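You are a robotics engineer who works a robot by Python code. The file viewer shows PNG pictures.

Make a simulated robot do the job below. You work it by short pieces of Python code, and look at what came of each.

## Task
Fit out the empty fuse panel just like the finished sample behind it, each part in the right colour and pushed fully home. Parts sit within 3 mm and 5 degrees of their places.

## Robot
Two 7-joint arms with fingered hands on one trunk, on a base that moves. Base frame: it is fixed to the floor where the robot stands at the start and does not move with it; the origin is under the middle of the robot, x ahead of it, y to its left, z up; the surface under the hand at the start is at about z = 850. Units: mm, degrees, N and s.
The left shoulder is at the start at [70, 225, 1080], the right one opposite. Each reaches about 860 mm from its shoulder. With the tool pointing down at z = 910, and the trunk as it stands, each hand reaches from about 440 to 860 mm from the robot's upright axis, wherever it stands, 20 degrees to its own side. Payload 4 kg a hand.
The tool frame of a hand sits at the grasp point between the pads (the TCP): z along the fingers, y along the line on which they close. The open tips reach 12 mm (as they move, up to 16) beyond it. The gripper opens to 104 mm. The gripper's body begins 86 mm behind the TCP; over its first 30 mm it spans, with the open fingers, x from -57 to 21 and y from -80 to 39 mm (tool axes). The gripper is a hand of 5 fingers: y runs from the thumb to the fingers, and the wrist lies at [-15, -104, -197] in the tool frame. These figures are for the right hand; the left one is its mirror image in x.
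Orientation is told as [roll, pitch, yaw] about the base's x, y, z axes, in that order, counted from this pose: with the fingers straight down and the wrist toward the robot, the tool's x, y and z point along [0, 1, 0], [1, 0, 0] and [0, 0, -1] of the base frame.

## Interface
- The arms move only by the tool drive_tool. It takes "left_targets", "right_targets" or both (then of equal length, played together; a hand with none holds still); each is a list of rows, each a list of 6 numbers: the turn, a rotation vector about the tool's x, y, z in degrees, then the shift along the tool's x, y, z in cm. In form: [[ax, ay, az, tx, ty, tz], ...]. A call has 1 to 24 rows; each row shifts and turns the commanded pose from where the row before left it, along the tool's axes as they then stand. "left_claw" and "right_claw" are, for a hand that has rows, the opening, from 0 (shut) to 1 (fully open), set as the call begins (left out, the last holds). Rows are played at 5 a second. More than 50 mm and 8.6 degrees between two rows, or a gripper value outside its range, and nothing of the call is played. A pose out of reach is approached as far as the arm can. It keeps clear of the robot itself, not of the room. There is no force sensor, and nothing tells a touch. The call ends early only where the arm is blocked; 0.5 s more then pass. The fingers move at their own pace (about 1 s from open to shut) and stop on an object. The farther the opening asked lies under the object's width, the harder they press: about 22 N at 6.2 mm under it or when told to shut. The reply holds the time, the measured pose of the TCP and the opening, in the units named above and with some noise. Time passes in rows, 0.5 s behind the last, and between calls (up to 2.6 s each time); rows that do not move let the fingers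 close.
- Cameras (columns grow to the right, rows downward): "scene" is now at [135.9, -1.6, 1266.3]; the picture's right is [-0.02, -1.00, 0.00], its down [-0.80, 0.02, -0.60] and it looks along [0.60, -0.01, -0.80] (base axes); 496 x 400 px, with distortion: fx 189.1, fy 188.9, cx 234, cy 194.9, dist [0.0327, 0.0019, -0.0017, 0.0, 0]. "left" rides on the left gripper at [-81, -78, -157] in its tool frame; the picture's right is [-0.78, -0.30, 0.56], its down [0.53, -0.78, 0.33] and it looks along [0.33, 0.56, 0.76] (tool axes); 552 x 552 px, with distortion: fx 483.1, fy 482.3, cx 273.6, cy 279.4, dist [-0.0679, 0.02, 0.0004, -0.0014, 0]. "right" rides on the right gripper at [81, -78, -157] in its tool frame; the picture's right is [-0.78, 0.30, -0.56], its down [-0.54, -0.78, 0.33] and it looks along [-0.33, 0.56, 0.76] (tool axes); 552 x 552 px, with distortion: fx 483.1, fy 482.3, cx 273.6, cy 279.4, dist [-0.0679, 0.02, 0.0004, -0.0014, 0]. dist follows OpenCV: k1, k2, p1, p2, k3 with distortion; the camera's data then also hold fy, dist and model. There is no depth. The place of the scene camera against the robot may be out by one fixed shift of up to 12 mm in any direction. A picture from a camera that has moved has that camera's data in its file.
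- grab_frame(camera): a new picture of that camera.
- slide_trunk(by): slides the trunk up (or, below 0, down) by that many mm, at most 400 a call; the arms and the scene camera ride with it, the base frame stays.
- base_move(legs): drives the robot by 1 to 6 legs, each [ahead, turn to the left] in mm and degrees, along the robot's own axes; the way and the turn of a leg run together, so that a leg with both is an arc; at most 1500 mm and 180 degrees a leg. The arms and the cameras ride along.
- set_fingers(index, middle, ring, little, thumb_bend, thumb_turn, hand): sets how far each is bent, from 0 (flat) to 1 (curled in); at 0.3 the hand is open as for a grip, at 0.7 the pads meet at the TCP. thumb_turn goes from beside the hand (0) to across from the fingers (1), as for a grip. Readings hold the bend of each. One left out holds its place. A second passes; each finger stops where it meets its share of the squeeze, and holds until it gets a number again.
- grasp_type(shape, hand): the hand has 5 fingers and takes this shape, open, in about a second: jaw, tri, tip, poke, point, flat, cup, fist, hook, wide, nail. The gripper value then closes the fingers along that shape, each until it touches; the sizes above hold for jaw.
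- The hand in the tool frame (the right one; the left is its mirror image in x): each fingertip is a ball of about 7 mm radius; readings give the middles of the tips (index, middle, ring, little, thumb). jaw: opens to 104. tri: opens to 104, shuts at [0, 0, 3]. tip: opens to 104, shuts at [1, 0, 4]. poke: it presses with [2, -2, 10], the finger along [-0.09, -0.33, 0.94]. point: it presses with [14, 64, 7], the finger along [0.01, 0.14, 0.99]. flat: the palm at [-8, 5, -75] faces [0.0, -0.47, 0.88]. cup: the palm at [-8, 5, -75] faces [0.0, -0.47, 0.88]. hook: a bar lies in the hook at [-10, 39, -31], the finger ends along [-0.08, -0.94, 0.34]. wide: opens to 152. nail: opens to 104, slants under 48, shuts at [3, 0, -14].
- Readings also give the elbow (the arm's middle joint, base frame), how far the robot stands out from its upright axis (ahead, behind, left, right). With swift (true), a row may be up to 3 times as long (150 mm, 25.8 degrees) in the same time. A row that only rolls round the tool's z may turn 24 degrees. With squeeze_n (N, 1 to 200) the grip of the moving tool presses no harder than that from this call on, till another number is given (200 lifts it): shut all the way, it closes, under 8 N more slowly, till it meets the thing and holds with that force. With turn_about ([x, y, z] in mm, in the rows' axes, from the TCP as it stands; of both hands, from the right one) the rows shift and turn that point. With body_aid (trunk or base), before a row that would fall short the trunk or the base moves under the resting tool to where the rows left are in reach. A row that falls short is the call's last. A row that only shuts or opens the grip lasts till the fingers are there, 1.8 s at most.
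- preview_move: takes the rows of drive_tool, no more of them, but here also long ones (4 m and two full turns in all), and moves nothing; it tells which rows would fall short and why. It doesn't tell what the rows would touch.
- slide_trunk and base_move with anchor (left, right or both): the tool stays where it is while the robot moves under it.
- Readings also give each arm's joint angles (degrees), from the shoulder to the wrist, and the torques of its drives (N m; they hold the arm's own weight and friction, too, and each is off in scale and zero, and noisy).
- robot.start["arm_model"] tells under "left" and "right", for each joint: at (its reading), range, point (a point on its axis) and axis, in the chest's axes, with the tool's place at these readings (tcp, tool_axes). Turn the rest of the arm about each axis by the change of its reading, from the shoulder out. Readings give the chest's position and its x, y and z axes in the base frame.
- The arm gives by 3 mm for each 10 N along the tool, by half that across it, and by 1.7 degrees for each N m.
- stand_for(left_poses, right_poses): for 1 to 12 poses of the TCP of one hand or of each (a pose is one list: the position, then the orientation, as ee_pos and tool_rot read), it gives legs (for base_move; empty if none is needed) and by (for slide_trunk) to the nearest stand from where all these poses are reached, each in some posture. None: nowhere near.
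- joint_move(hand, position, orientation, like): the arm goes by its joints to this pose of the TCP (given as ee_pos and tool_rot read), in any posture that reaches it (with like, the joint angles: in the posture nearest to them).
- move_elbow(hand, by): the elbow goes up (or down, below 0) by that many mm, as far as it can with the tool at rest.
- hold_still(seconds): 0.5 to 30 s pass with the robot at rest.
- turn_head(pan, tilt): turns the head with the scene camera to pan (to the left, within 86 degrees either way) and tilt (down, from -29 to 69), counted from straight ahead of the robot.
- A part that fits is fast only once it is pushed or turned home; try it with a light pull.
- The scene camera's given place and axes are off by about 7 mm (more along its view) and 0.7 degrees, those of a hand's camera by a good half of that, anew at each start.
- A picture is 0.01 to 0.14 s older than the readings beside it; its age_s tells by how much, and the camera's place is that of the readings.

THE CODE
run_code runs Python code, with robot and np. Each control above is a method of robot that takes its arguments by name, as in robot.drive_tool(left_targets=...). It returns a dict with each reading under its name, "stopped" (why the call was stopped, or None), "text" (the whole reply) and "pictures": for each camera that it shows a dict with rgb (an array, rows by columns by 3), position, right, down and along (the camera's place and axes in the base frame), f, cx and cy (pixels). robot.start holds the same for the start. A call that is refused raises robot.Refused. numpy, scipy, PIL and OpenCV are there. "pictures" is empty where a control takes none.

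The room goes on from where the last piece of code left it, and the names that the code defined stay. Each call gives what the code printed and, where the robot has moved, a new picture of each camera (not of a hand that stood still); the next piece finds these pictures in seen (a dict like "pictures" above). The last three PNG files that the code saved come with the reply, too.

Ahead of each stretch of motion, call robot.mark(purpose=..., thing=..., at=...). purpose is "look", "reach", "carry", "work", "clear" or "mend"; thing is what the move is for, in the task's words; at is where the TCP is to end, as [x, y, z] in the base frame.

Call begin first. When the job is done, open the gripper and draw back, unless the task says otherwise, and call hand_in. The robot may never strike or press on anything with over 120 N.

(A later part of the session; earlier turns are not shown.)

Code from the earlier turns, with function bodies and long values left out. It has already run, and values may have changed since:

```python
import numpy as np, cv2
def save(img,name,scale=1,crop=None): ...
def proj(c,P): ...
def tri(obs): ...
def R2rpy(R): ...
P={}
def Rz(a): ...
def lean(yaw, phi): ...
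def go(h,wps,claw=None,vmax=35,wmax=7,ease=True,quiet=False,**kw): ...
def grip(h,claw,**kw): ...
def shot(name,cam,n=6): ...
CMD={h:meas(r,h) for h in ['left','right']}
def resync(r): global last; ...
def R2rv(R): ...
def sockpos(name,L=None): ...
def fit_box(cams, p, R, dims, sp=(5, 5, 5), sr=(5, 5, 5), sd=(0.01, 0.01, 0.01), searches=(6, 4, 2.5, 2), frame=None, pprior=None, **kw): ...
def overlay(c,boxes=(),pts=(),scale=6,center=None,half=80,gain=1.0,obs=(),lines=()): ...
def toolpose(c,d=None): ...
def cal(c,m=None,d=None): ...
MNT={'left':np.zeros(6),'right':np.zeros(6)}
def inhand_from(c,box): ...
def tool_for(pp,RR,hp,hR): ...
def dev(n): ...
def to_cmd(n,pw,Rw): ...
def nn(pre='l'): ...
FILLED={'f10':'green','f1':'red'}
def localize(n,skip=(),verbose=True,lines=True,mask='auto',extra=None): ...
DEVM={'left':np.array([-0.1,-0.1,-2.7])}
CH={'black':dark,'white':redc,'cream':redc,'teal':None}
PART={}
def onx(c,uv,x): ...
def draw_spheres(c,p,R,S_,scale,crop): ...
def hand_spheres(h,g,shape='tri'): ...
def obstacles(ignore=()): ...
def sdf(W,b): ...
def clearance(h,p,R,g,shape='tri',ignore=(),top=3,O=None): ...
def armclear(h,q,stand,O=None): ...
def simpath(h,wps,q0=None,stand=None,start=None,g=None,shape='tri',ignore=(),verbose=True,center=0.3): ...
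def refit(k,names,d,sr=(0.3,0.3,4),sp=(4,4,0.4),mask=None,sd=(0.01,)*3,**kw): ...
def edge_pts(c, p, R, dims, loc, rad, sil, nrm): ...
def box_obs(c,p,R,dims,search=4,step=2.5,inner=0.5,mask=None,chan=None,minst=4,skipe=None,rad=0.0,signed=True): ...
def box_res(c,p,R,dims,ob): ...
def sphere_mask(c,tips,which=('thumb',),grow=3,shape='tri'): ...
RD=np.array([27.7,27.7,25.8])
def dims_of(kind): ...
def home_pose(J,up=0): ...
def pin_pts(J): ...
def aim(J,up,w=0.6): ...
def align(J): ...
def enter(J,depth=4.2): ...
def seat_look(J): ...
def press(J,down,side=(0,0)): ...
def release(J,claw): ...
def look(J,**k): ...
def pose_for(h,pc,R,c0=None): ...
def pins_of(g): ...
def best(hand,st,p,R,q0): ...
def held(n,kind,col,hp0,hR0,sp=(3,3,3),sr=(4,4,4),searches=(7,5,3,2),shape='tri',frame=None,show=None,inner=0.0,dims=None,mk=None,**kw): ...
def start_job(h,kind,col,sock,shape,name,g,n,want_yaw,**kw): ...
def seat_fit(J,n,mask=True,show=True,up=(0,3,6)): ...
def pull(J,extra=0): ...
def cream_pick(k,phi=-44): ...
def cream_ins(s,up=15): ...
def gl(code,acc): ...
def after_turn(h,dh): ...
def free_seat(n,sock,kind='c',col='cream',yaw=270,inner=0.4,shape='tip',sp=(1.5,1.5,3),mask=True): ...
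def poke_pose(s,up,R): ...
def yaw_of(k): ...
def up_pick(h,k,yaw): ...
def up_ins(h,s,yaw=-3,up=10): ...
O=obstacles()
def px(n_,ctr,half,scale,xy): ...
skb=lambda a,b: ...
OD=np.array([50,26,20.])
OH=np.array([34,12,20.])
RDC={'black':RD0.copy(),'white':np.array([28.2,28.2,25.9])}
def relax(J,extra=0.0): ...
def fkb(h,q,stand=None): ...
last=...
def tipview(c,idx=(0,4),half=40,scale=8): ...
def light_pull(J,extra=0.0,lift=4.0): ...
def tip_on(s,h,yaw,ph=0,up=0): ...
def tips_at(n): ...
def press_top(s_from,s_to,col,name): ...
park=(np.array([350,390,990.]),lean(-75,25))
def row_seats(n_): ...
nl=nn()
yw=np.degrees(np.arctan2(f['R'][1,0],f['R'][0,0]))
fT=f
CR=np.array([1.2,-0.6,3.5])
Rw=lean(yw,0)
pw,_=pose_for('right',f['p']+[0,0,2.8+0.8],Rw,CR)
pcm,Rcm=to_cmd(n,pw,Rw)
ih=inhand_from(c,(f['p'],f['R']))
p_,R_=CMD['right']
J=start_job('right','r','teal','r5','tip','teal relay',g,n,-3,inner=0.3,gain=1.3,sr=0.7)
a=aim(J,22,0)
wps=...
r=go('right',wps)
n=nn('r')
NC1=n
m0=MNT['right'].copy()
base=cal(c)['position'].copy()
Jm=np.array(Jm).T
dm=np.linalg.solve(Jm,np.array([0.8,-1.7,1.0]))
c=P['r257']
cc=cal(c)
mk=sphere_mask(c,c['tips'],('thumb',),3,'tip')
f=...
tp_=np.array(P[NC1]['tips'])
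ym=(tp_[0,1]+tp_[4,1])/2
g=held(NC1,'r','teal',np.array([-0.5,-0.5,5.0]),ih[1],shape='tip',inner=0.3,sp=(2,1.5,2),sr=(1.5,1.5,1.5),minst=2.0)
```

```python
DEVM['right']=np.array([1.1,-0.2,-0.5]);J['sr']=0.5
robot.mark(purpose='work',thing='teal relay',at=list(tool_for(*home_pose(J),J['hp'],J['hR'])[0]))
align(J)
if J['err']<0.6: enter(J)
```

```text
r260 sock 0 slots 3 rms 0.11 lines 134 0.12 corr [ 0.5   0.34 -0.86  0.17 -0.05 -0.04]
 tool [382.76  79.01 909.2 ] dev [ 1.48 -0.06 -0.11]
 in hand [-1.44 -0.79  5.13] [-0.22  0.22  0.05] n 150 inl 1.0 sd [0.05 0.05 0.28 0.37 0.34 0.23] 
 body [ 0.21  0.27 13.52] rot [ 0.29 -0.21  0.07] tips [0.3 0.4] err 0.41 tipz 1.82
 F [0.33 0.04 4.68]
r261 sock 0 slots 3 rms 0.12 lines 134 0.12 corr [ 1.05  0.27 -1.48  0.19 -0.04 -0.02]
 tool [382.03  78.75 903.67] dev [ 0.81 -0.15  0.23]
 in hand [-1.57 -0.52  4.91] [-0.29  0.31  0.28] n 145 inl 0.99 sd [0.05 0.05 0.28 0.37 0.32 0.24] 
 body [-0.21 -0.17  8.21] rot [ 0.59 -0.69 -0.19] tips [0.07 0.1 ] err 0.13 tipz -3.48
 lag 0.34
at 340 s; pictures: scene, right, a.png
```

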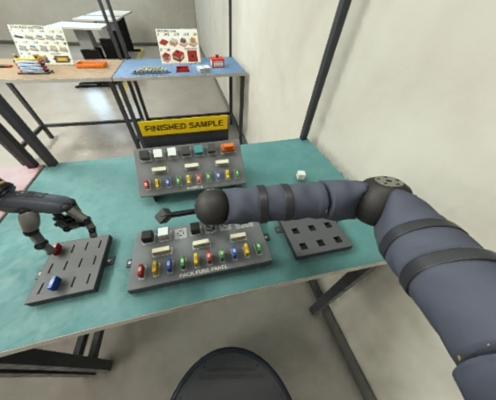

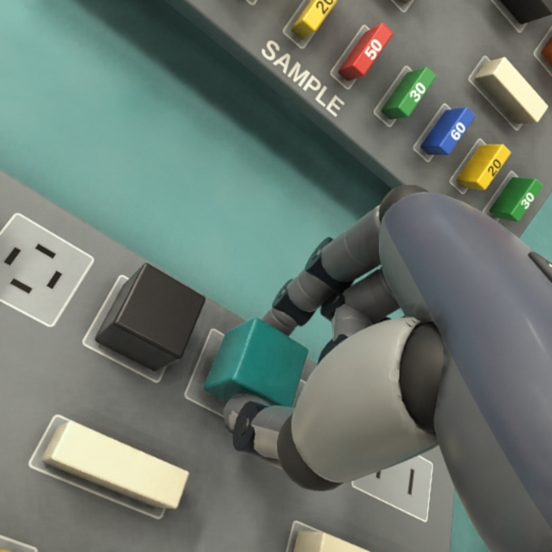

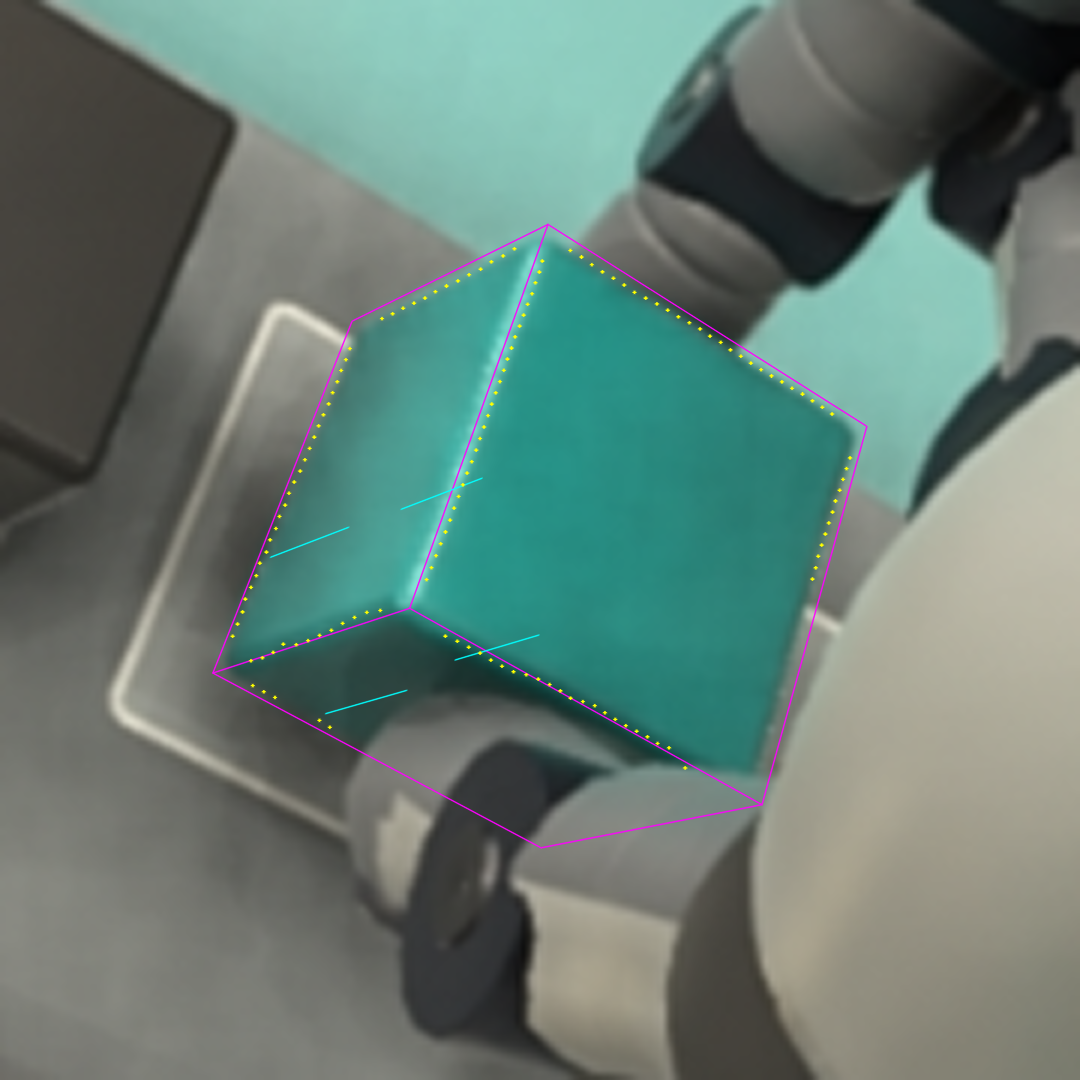

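```python
press(J,24.5)
print(J['gap'],J['F'])
ok=False
if J['gap']<0.6 and J['F'][2]>27:
    dg=light_pull(J,0.0,4.3)
    ok=dg<0.45
    if ok:
        J['zt']+=0.3
        via=release(J,0.39)
        RD[:]=RDC['black']
        yb=yaw_of('b2')-0.5
        pb2,Rb2=pose_for('right',PART['b2']['p']+[0,0,3.2],lean(yb,0),np.array([0,-0.7,3.6]))
        robot.mark(purpose='reach',thing='black relay',at=list(pb2))
        wps=[via,(np.array([398,45,945.]),lean(-6,0)),(np.array([455,-105,938.]),lean(yb+3,0)),(pb2+[0,0,35],Rb2)]
        simpath('right',wps,g=0.39,shape='tip')
        r=go('right',wps)
        n=nn('r');shot(n,'right');print(n);NB2=n
        c=P[n];cc=cal(c);g=PART['b2'];mk=sphere_mask(c,c['tips'],('thumb',),3,'tip')
        f=fit_box([cc],g['p'],g['R'],RD,sp=(4,4,1.0),sr=(0.3,0.3,3),chan=CH['black'],searches=(10,6,4,2.5,1.5),step=2,rad=1.6,inner=0.0,minst=2.5,mask=mk)
        yw=np.degrees(np.arctan2(f['R'][1,0],f['R'][0,0]));print(f['p'],yw,f['n'],f['inl'],f['sd'][:6])
        save(overlay(cc,[(f['p'],f['R'],f['d'])],half=100,scale=5,obs=f['obs'],gain=1.5),'b.png')
```

```text
F [-2.72 -2.92 25.63] open 22.3
r262 sock 0 slots 4 rms 0.1 lines 123 0.14 corr [ 1.46  1.   -1.42  0.23 -0.06  0.01]
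 tool [382.78  79.08 892.14] dev [ 1.56  0.19 13.19]
 seat [ 0.05  0.04 -0.22] [0.79 0.03 0.42] 140 0.93 in hand [-1.77 -0.94  1.79]
-0.22304166887738575 [-2.72 -2.92 25.63]
at 341 s; pictures: scene, right, a.png
```

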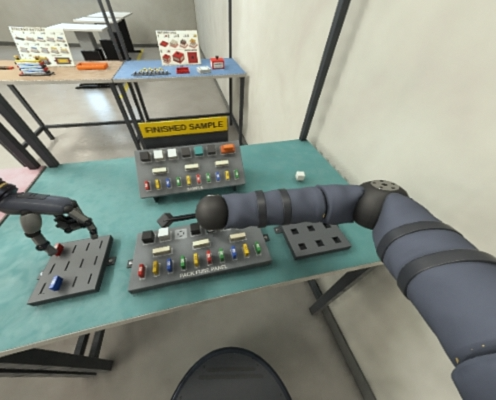

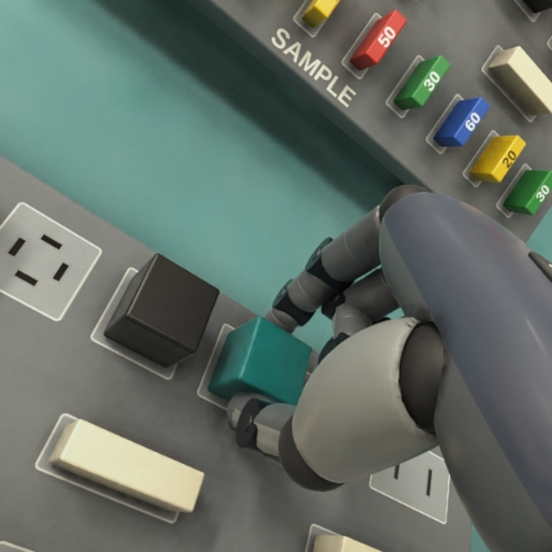

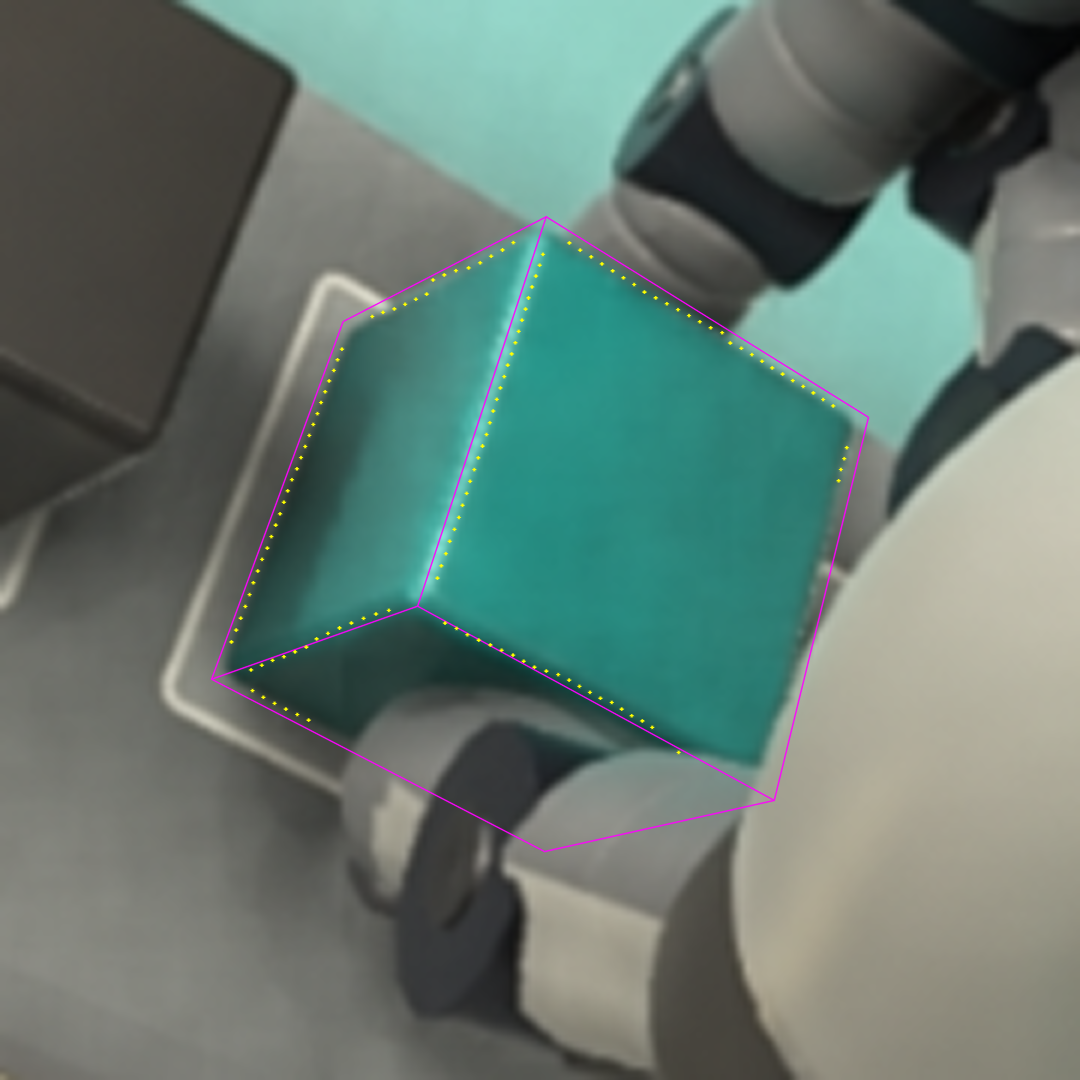

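```python
def over_relay(k,col,name,wps0,yaw=None):
    global f,n,fR
    RD[:]=RDC[col];yb=yaw_of(k) if yaw is None else yaw
    pb,Rb_=pose_for('right',PART[k]['p']+[0,0,3.4],lean(yb,0),np.array([0,-0.7,3.6]))
    robot.mark(purpose='reach',thing=name,at=list(pb))
    wps=wps0+[(pb+[0,0,35],Rb_)]
    simpath('right',wps,g=0.39,shape='tip')
    r=go('right',wps)
    n=nn('r');shot(n,'right');print(n)
    c=P[n];cc=cal(c);g=PART[k];mk=sphere_mask(c,c['tips'],('thumb',),3,'tip')
    f=fit_box([cc],g['p'],g['R'],RD,sp=(4,4,1.0),sr=(0.3,0.3,3),chan=CH[col],searches=(10,6,4,2.5,1.5),step=2,rad=1.6,inner=0.0 if col=='black' else 0.2,minst=2.5,mask=mk)
    yw=np.degrees(np.arctan2(f['R'][1,0],f['R'][0,0]));print(f['p'],yw,f['n'],f['inl'],f['sd'][:6]);fR=f
    save(overlay(cc,[(f['p'],f['R'],f['d'])],half=100,scale=5,obs=f['obs'],gain=1.4),'b.png')
g0=J['gap'];press(J,3.5)
print(J['gap'],J['F'])
dg=light_pull(J,0.0,4.6)
if dg<0.45:
    J['zt']+=0.3
    via=release(J,0.39)
    over_relay('b2','black','black relay',[via,(np.array([398,45,945.]),lean(-6,0)),(np.array([455,-105,938.]),lean(-20,0))],-23.3)
```

```text
F [-4.73 -3.88 30.41] open 23.0
r263 sock 0 slots 4 rms 0.11 lines 121 0.16 corr [ 0.4   0.98 -1.24  0.16 -0.05 -0.02]
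 tool [383.06  79.17 891.31] dev [ 1.83  0.28 15.86]
 seat [ 0.08  0.03 -0.24] [0.75 0.06 0.41] 140 0.93 in hand [-1.89 -1.16  0.97]
-0.2401944219697043 [-4.73 -3.88 30.41]
 pull F [ 2.14 -0.38 -5.84]
r264 sock 0 slots 3 rms 0.11 lines 125 0.13 corr [ 0.45  0.1  -1.14  0.22 -0.05 -0.04]
 tool [383.02  78.6  893.79] dev [ 1.8  -0.29 -2.23]
 seat [ 0.16  0.14 -0.28] [-0.4   0.14  0.21] 139 0.97 in hand [-1.18 -1.1   3.52]
 gap -0.24 -> -0.28
  err 0.0 margin 29 q [ 78.  13. -92. 106.  40. -86.  85.] elb [ 197. -226. 1122.] cam 107
  err 0.0 margin 29 q [ 81.  18. -88. 106.  44. -85.  81.] elb [ 188. -252. 1139.] cam 107
  err 0.0 margin 31 q [ 80.  31. -87.  97.  46. -78.  76.] elb [ 144. -314. 1143.] cam 107
  err 0.0 margin 38 q [ 79.  32. -88.  93.  45. -76.  76.] elb [ 139. -318. 1135.] cam 107
  hand (3.0, 'r5', 'index0') arm (131.1, 'wall')
t=346.2 right pos [ 466.7 -133.3  918.8] rot [-0.2, 0.1, -23.3] dev [-0.1 -0.8  0. ] rdev [-0.1  0.2  0. ] open 41.3 q [79.7, 32.1, -87.9, 93.2, 45.4, -76.2, 75.7] elb [142.1, -315.9, 1135.1] chestz 1186.7 stopped None
r265
[ 464.29 -132.58  877.6 ] -23.2559876497428 93 1.0 [0.1  0.21 0.41 0.27 0.25 0.33]
at 346 s; pictures: scene, right, a.png, b.png
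```

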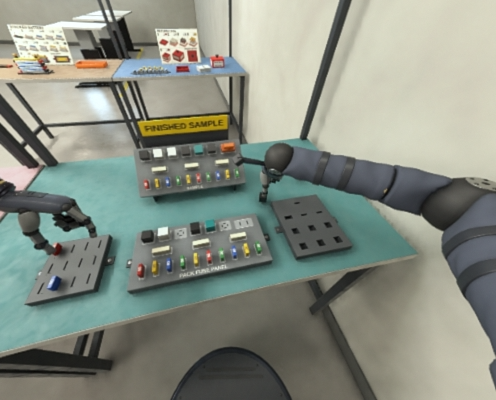

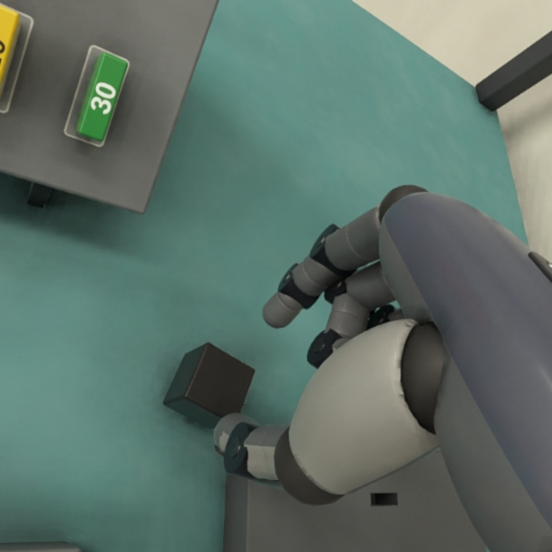

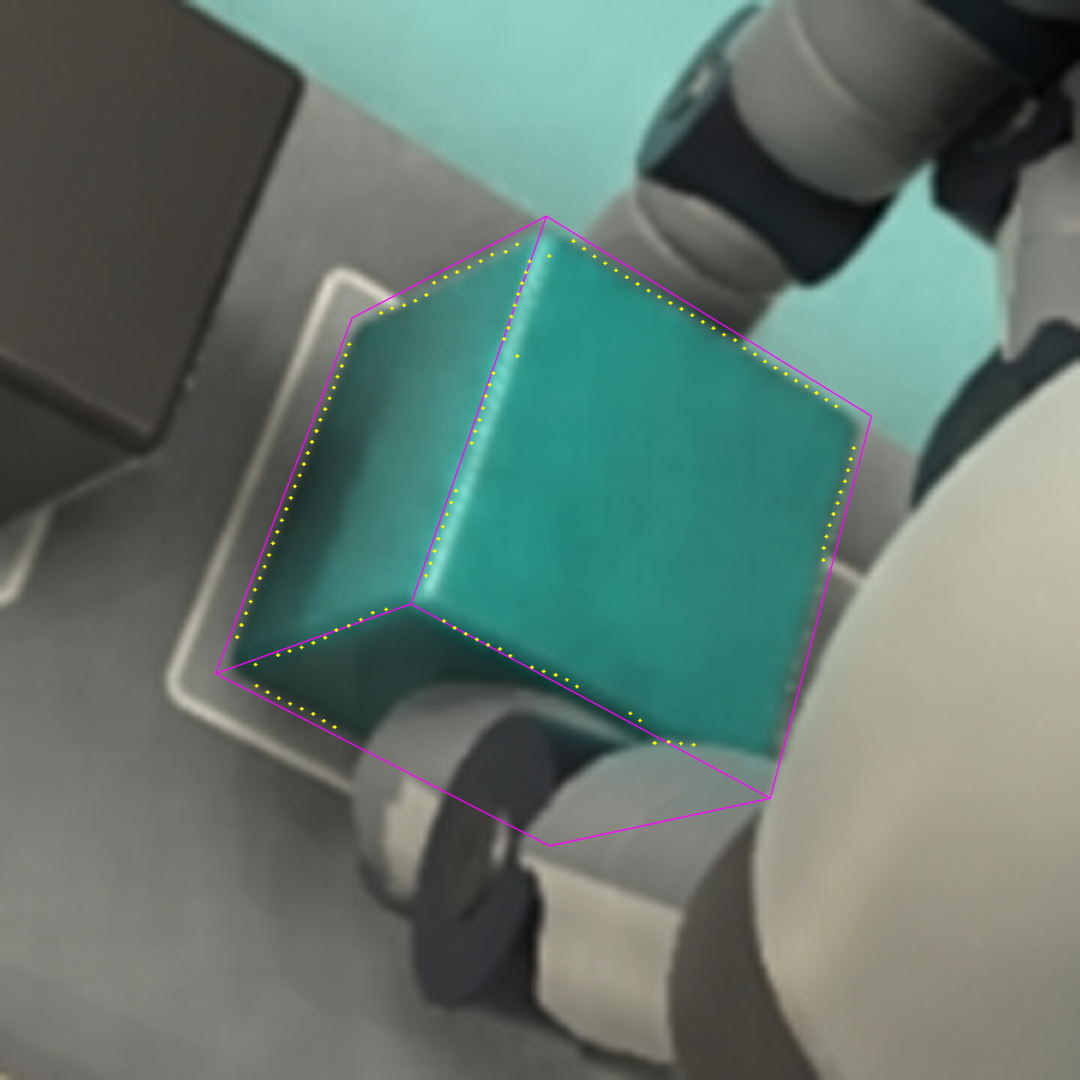

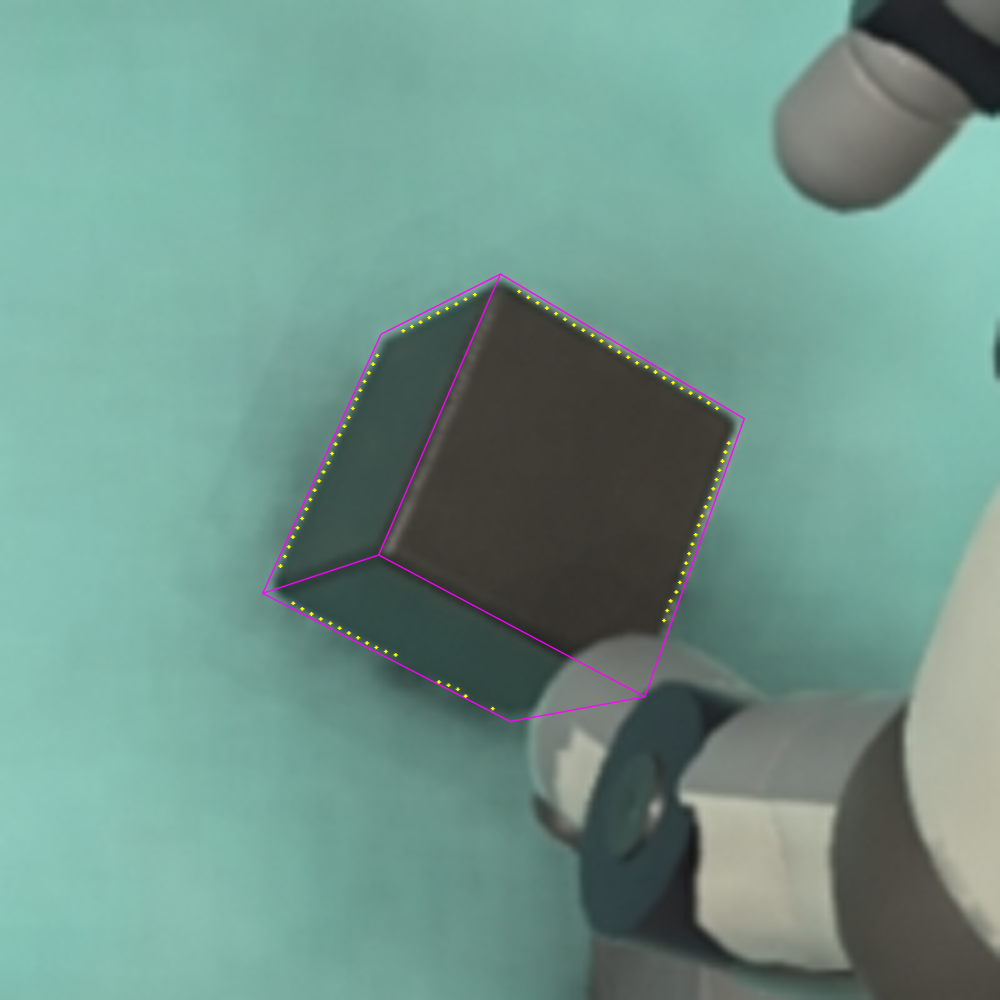

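```python
c=P['r230'];cc=cal(c)
fo=fit_box([cc],np.array([618,-80.4,877.]),Rz(8),OD,sp=(5,5,1.5),sr=(0.3,0.3,5),chan=CH['orange'],searches=(10,7,5,3,2),step=2,rad=1.5,inner=0,skipe=lambda a,b:(a[1]>0 or b[1]>0) and not(a[2]<0 and b[2]<0 and a[0]<0 and b[0]<0) or (a[2]>0 and b[2]>0))
print(fo['p'],R2rv(fo['R']),fo['n'],fo['inl'],fo['sd'][:6])
save(overlay(cc,[(fo['p'],fo['R'],OD),(fo['p']+[0,0,20],fo['R'],OH),O['splate']if False else (obstacles()['splate'][0],obstacles()['splate'][1],obstacles()['splate'][2])],center=(330,110),half=105,scale=5,obs=fo['obs'],gain=1.6),'a.png')
FILLED['r6']='black'
for ph in (-20,-25,-30,-35,-40,-45):
    print(ph,'pick',clearance('right',*pose_for('right',fo['p']+[0,0,1],lean(8,ph)),0.6,'tip',top=2,ignore=('b2','w1','table','leg1')),
      'ins',[clearance('right',*pose_for('right',sockpos('o')+[0,0,9],lean(87,ph)),gq,'tip',top=3,ignore=('b2','w1','panel','table')) for gq in (0.48,0.55)])
del FILLED['r6']
bq=last['robot x, y, heading'];qn=np.array(last['right_joint angles'])
for adv in (0,50,100,140):
    stq=(bq[0]+adv*np.cos(np.radians(bq[2])),bq[1]+adv*np.sin(np.radians(bq[2])),bq[2],1187)
    print(adv,[(ph,best('right',stq,*pose_for('right',fo['p'],lean(8,ph)),np.array([58,41,-70,60,60,-31,68.])),best('right',stq,*pose_for('right',sockpos('o')+[0,0,10],lean(87,ph)),np.array([65,25,-70,70,120,-70,-40.]))) for ph in (-25,-32,-40)])
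```

```text
[624.64 -80.52 877.34] [-0.07  0.05  8.61] 52 1.0 [1.57 0.67 1.27 0.28 0.29 0.29]
-20 pick [(-2.9, 'splate', 'palm0'), (24.9, 'srelays', 'palm0')] ins [[(19.1, 'r6', 'middle1'), (36.4, 'c3', 'index0'), (60.4, 'r5', 'middle1')], [(19.1, 'r6', 'middle1'), (36.4, 'c3', 'index0'), (60.4, 'r5', 'middle1')]]
-25 pick [(4.0, 'splate', 'thumb2'), (33.5, 'srelays', 'palm0')] ins [[(18.5, 'r6', 'middle1'), (36.4, 'c3', 'index0'), (60.2, 'r5', 'middle1')], [(18.5, 'r6', 'middle1'), (36.4, 'c3', 'index0'), (60.2, 'r5', 'middle1')]]
-30 pick [(8.6, 'splate', 'thumb2'), (39.0, 'sign', 'index2')] ins [[(18.2, 'r6', 'middle1'), (36.3, 'c3', 'index0'), (60.1, 'r5', 'middle1')], [(18.2, 'r6', 'middle1'), (36.3, 'c3', 'index0'), (60.1, 'r5', 'middle1')]]
-35 pick [(13.0, 'splate', 'thumb1'), (41.3, 'sign', 'index1')] ins [[(18.2, 'r6', 'middle1'), (36.3, 'c3', 'index0'), (53.7, 'sfuses', 'palm0')], [(18.2, 'r6', 'middle1'), (36.3, 'c3', 'index0'), (53.7, 'sfuses', 'palm0')]]
-40 pick [(16.7, 'splate', 'thumb1'), (43.1, 'sign', 'index1')] ins [[(18.5, 'r6', 'middle1'), (36.3, 'c3', 'index0'), (45.2, 'sfuses', 'palm0')], [(18.5, 'r6', 'middle1'), (36.3, 'c3', 'index0'), (45.2, 'sfuses', 'palm0')]]
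-45 pick [(20.3, 'splate', 'thumb1'), (44.8, 'sign', 'index1')] ins [[(19.0, 'r6', 'middle1'), (36.3, 'c3', 'index0'), (38.1, 'sfuses', 'palm0')], [(19.0, 'r6', 'middle1'), (36.3, 'c3', 'index0'), (38.1, 'sfuses', 'palm0')]]
0 [(-25, (-8, 107), (25, 66)), (-32, (-16, 107), (18, 59)), (-40, (-22, 106), (10, 48))]
50 [(-25, (38, 107), (30, 79)), (-32, (36, 107), (24, 74)), (-40, (31, 107), (18, 69))]
100 [(-25, (47, 107), (34, 88)), (-32, (47, 107), (30, 85)), (-40, (46, 107), (24, 82))]
140 [(-25, (53, 107), (38, 94)), (-32, (53, 107), (33, 92)), (-40, (53, 107), (28, 89))]
at 346 s; pictures: a.png
```

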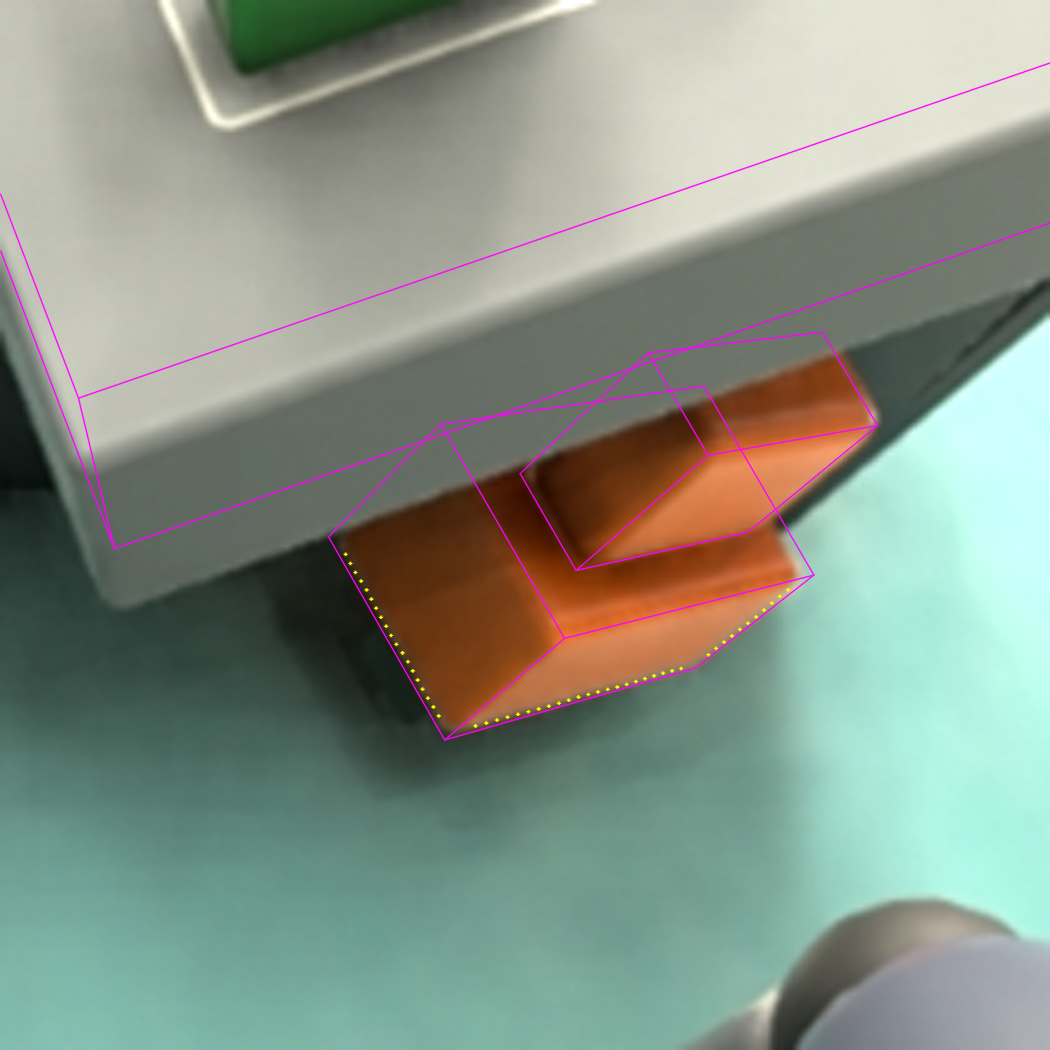

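```python
ims=[]
for n_ in ('r10','r230','r265','r231'):
    cc=cal(P[n_]);uv=proj(cc,[[538,-90,898]])[0];print(n_,uv)
    ims.append(overlay(cc,[],center=tuple(uv.astype(int)),half=40,scale=8,gain=1.3))
save(np.vstack([np.hstack(ims[:2]),np.hstack(ims[2:])]),'a.png')
cams=[cal(P[a]) for a in ('r10','r230')]
skp=lambda a,b:(a[1]>0 or b[1]>0) and not(a[2]<0 and b[2]<0 and a[0]<0 and b[0]<0) or (a[2]>0 and b[2]>0)
fo=fit_box(cams,np.array([622,-81.5,877.]),Rz(8.5),OD,sp=(5,5,1.5),sr=(0.3,0.3,5),chan=CH['orange'],searches=(10,7,5,3,2),step=2,rad=1.5,inner=0,skipe=skp)
print(fo['p'],R2rv(fo['R']),fo['n'],fo['inl'],fo['sd'][:6])
ims=[overlay(cal(P[a]),[(fo['p'],fo['R'],OD),(fo['p']+[0,0,20],fo['R'],OH)],half=55,scale=6,gain=1.6) for a in ('r10','r230','l187','l236')]
save(np.vstack([np.hstack(ims[:2]),np.hstack(ims[2:])]),'b.png')
```

```text
r10 [166.97 185.57]
r230 [246.93 106.6 ]
r265 [145.39 204.61]
r231 [392.22 197.9 ]
[628.82 -78.7  873.99] [-0.05 -0.08  8.34] 89 1.0 [0.52 0.23 0.48 0.28 0.28 0.24]
at 346 s; pictures: a.png, b.png
```

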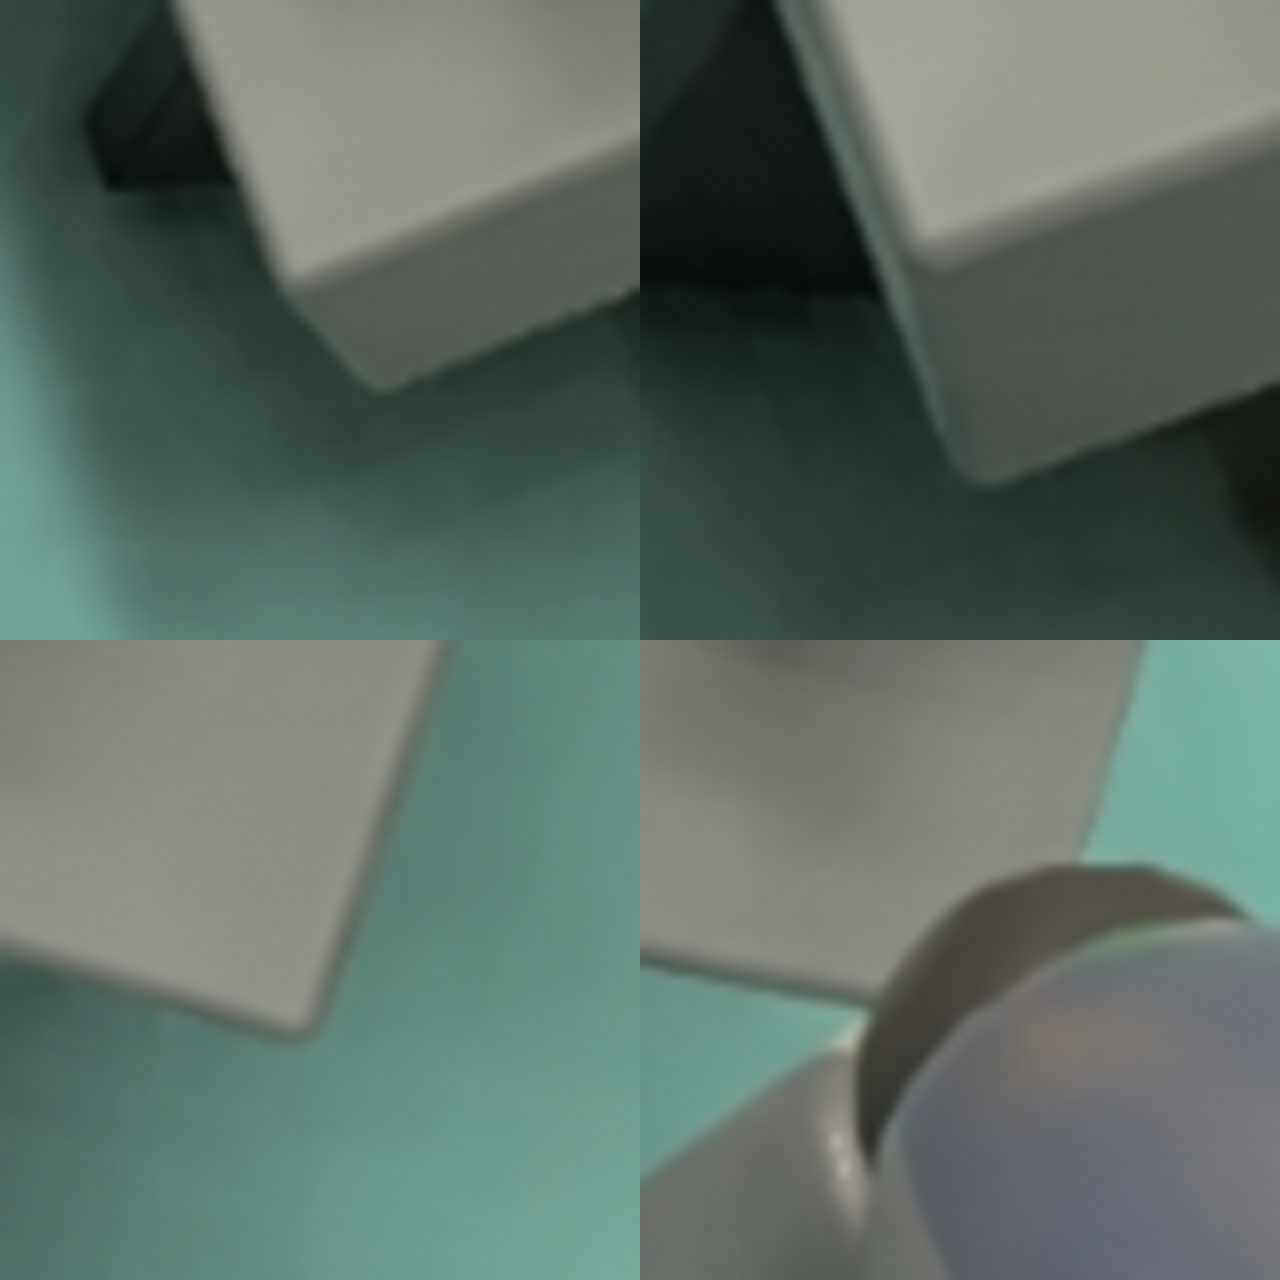

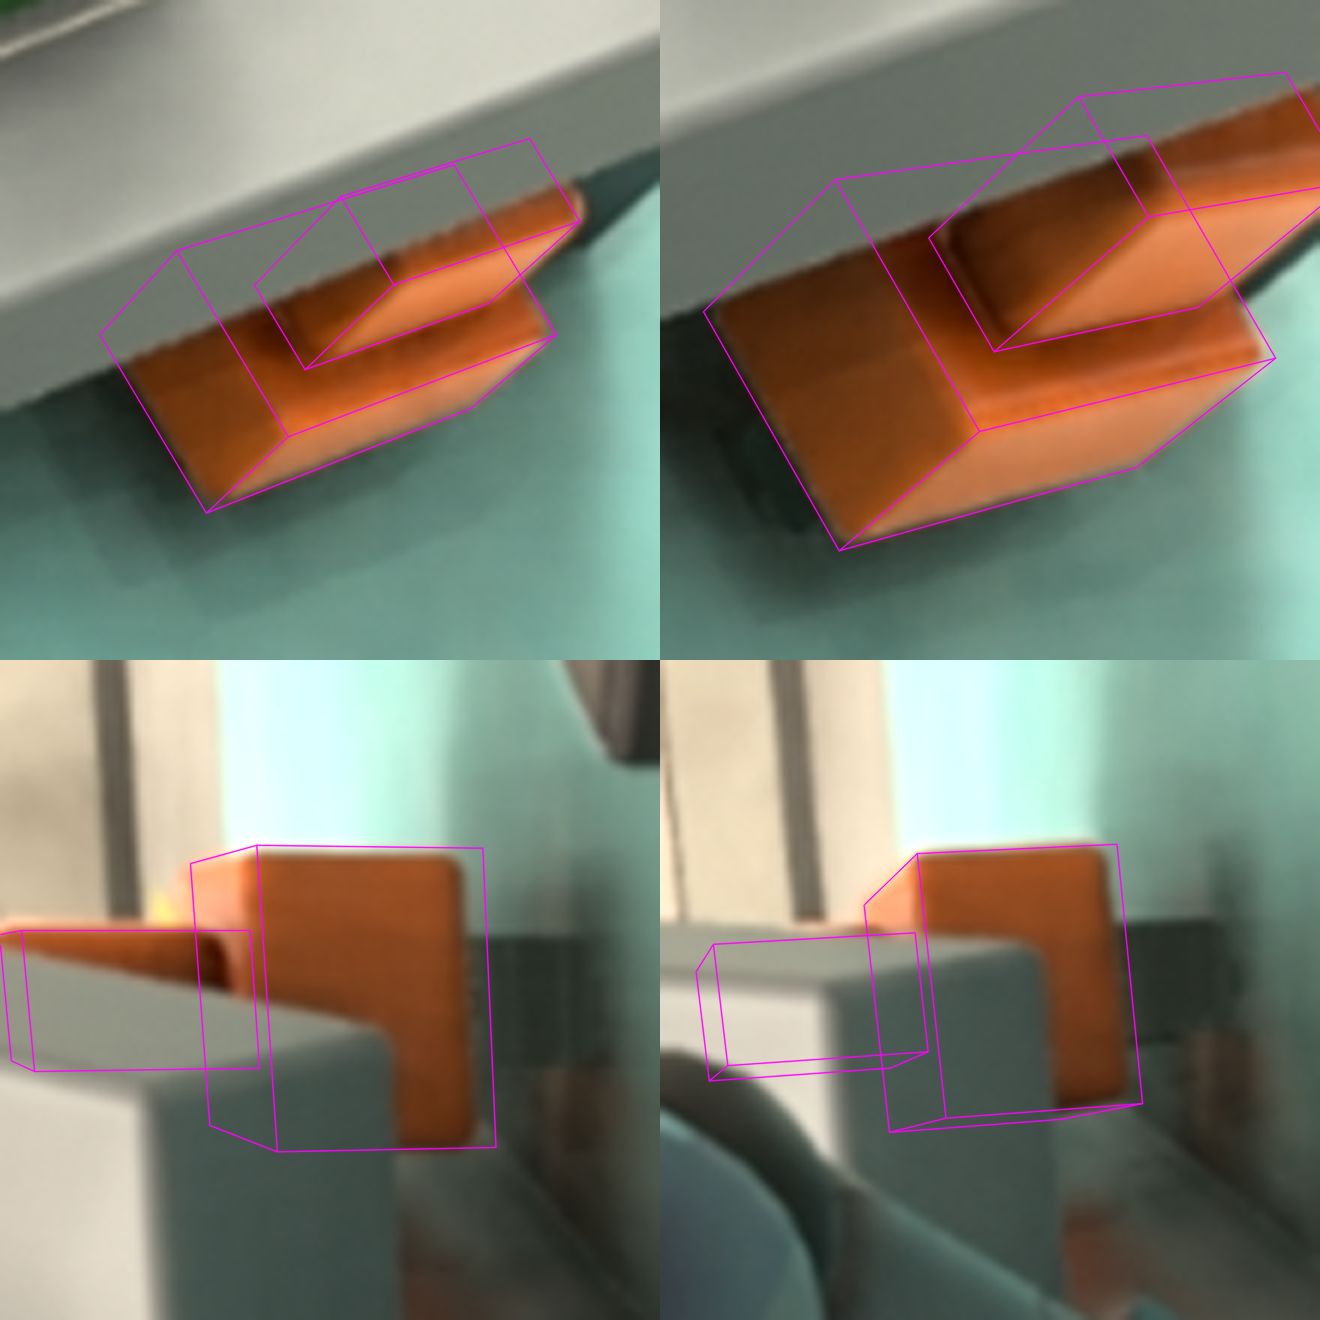

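```python
ctrs={n_:tuple(proj(cal(P[n_]),[[538,-90,898]])[0].astype(int)) for n_ in ('r10','r230','r265')}
topc=tri([(cal(P[a]),px(a,ctrs[a],40,8,v)) for a,v in {'r10':(292,290),'r230':(290,262),'r265':(312,400)}.items()])
botc=tri([(cal(P[a]),px(a,ctrs[a],40,8,v)) for a,v in {'r10':(380,398),'r230':(335,495)}.items()])
print(topc,botc)
sp_=obstacles()['splate'];print('model corner',sp_[0]+sp_[1]@(np.array([-0.5,-0.5,0.5])*sp_[2]))
_obst=obstacles
def obstacles(ignore=()):
    O=_obst(ignore)
    if 'splate' in O:
        c_,R_,d_=O['splate'];O['splate']=(c_+R_@np.array([0,-2.5,0]),R_,d_+np.array([0,5,0]))
    return O
po=np.array([626,-80,875.5])
FILLED['r6']='black'
for ph in (-30,-35,-40,-45,-50):
    print(ph,'pick',clearance('right',*pose_for('right',po+[0,0,1],lean(8.4,ph)),38,'tip',top=2,ignore=('b2','w1','leg1')),
      'ins',[clearance('right',*pose_for('right',sockpos('o')+[0,0,10],lean(87,ph)),gq,'tip',top=2,ignore=('b2','w1','table')) for gq in (31,35)])
del FILLED['r6']
```

```text
(array([532.65, -88.64, 901.87]), [array([-1.3,  0.9]), array([-1.4, -0.4]), array([ 1.2, -3. ])]) (array([551.28, -88.53, 879.77]), [array([-0.2, -0.1]), array([0.2, 0.2])])
model corner [531.  -85.6 906.5]
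-30 pick [(2.7, 'splate', 'thumb1'), (15.1, 'sign', 'index0')] ins [[(-2.2, 'r6', 'index1'), (2.4, 'panel', 'index0')], [(-5.3, 'r6', 'index1'), (2.4, 'panel', 'index0')]]
-35 pick [(5.7, 'splate', 'thumb1'), (15.5, 'sign', 'index0')] ins [[(-2.4, 'r6', 'index1'), (2.4, 'panel', 'index0')], [(-5.8, 'r6', 'index1'), (2.4, 'panel', 'index0')]]
-40 pick [(8.8, 'splate', 'thumb1'), (15.8, 'sign', 'index0')] ins [[(-2.6, 'r6', 'index1'), (2.4, 'panel', 'index0')], [(-6.2, 'r6', 'index1'), (2.4, 'panel', 'index0')]]
-45 pick [(11.4, 'splate', 'thumb1'), (16.0, 'sign', 'index0')] ins [[(-2.6, 'r6', 'index1'), (2.4, 'panel', 'index0')], [(-6.3, 'r6', 'index1'), (2.4, 'panel', 'index0')]]
-50 pick [(13.8, 'splate', 'thumb1'), (15.6, 'table', 'little1')] ins [[(-3.2, 'r6', 'index1'), (2.4, 'panel', 'index0')], [(-6.3, 'r6', 'index1'), (2.4, 'panel', 'index0')]]
at 346 s; pictures: none, as the robot has not moved
```

```python
def obstacles(ignore=()):
    O=_obst(ignore)
    if 'splate' in O:
        c_,R_,d_=O['splate'];O['splate']=(c_+R_@np.array([0,-2,-3.5]),R_,d_+np.array([0,4,7]))
    return O
ADV=100;bq=last['robot x, y, heading'];dvec=ADV*np.array([np.cos(np.radians(bq[2])),np.sin(np.radians(bq[2])),0])
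stq=(bq[0]+dvec[0],bq[1]+dvec[1],bq[2],last['chest position'][2])
for fr in (0.3,0.6,1):
    print(clearance('left',CMD['left'][0]+dvec*fr,CMD['left'][1],38,'tip',top=2),clearance('right',CMD['right'][0]+dvec*fr,CMD['right'][1],28,'tip',top=2))
simpath('left',[(CMD['left'][0]+dvec+[0,0,1],CMD['left'][1])],stand=stq,start=(CMD['left'][0]+dvec,CMD['left'][1]),g=38,shape='tip')
PH=-46;Ro=lean(8.4,PH);pO,_=pose_for('right',po+[0,0,2],Ro,np.array([0,-0.8,3.6]))
ey=Rz(8.4)@np.array([0,1.,0]);print(pO)
pre=(pO-48*ey+[0,0,16],Ro)
wps=[(np.array([612,-165,915.]),lean(-2,-28)),pre]
s0=(CMD['right'][0]+dvec,CMD['right'][1])
simpath('right',wps,stand=stq,start=s0,g=38,shape='tip')
Ri=lean(86.9,PH);pI,_=pose_for('right',sockpos('o')+[0,0,12],Ri,np.array([0,-0.8,3.6]))
rest=[(pO-20*ey+[0,0,3],Ro),(pO,Ro),(pO+[0,0,4]-8*ey,Ro),(pO+[0,0,8]-45*ey,Ro),(np.array([590,-175,935.]),lean(22,PH)),(np.array([470,-140,955.]),lean(58,PH)),(np.array([390,-50,945.]),lean(83,PH)),(pI+[0,0,24],Ri),(pI,Ri)]
simpath('right',wps+rest,stand=stq,start=s0,g=38,shape='tip',ignore=('panel',))
print(clearance('right',pO,Ro,38,'tip',top=4))
```

```text
[(83.8, 'rack', 'thumb0'), (101.4, 'r1', 'index0')] [(19.1, 'b2', 'thumb0'), (48.2, 'tray', 'thumb0')]
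[(83.8, 'rack', 'thumb0'), (97.9, 'r1', 'index0')] [(24.7, 'b2', 'thumb0'), (49.6, 'splate', 'thumb0')]
[(83.8, 'rack', 'thumb0'), (103.1, 'r1', 'index0')] [(47.3, 'splate', 'thumb0'), (55.1, 'table', 'index0')]
  err 0.0 margin 33 q [ 62.  86. -64. 101. 131. -78. -43.] elb [ 233.  625. 1175.] cam 88
  hand (84.8, 'rack', 'thumb0') arm (215.9, 'rack')
[627.17 -82.44 880.  ]
  err 0.0 margin 47 q [ 71.  37. -77.  74.  84. -43.  29.] elb [ 209. -362. 1103.] cam 107
  err 0.0 margin 45 q [ 64.  24. -63.  47. 113. -52.  -8.] elb [ 245. -303. 1060.] cam 107
  hand (33.5, 'table', 'index0') arm (86.3, 'w1')
  err 0.0 margin 47 q [ 71.  37. -77.  74.  84. -43.  29.] elb [ 209. -362. 1103.] cam 107
  err 0.0 margin 45 q [ 64.  24. -63.  47. 113. -52.  -8.] elb [ 245. -303. 1060.] cam 107
  err 0.0 margin 46 q [ 62.  23. -64.  51. 111. -49.  -5.] elb [ 243. -299. 1050.] cam 107
  err 0.0 margin 46 q [ 62.  23. -66.  54. 109. -46.  -2.] elb [ 242. -297. 1046.] cam 107
  err 0.0 margin 46 q [ 62.  23. -65.  53. 110. -47.  -3.] elb [ 242. -298. 1048.] cam 107
  err 0.0 margin 45 q [ 63.  23. -62.  47. 112. -52.  -9.] elb [ 245. -299. 1054.] cam 107
  err 0.0 margin 41 q [ 67.  27. -59.  43. 117. -72. -20.] elb [ 242. -318. 1080.] cam 104
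  err 0.0 margin 19 q [ 67.  29. -60.  56. 120. -96. -31.] elb [ 234. -327. 1078.] cam 87
  err 0.0 margin 15 q [  64.   24.  -65.   72.  120. -100.  -32.] elb [ 246. -300. 1057.] cam 85
  err 0.0 margin 16 q [ 61.  21. -68.  72. 118. -99. -34.] elb [ 247. -286. 1043.] cam 83
  err 0.0 margin 17 q [ 60.  20. -69.  70. 116. -98. -37.] elb [ 245. -282. 1035.] cam 80
  hand (7.0, 'splate', 'thumb0') arm (55.5, 'splate')
[(7.0, 'splate', 'thumb0'), (10.3, 'leg1', 'index0'), (16.0, 'sign', 'index0'), (17.5, 'table', 'index0')]
at 346 s; pictures: none, as the robot has not moved
```

```python
robot.mark(purpose='reach',thing='orange plug',at=list(pO))
r=robot.base_move(legs=[[ADV,0]]);resync(r);print(r['stopped'],r['robot x, y, heading'],CMD['right'][0],CMD['left'][0])
r=go('right',wps,claw=0.6,squeeze_n=200)
n=nn('r');shot(n,'right');print(n,r['right_fingertips']);NO2=n
c=P[n];cc=cal(c)
save(overlay(cc,[(po,Rz(8.4),OD),(po+[0,0,20],Rz(8.4),OH)],half=110,scale=5,gain=1.6),'a.png')
```

```text
None [-11.1, 118.5, -14.0] [ 562.8 -156.6  920.1] [446.6 364.2 988.2]
t=350.3 right pos [ 635.3 -130.7  895.3] rot [45.8, -0.2, 8.2] dev [ 1.1 -0.8 -0.7] rdev [-0.2 -0.2 -0.2] open 60.0 q [63.3, 23.0, -60.5, 45.9, 111.0, -53.2, -8.4] elb [243.8, -299.0, 1058.4] chestz 1187.4 stopped None
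r266 [[0.1, 38.1, 4.2], [-8.9, -3.8, -47.5], [-25.7, -7.2, -56.2], [-35.7, -8.0, -61.7], [-0.3, -38.6, 2.9]]
at 350 s; pictures: scene, right, left, a.png
```

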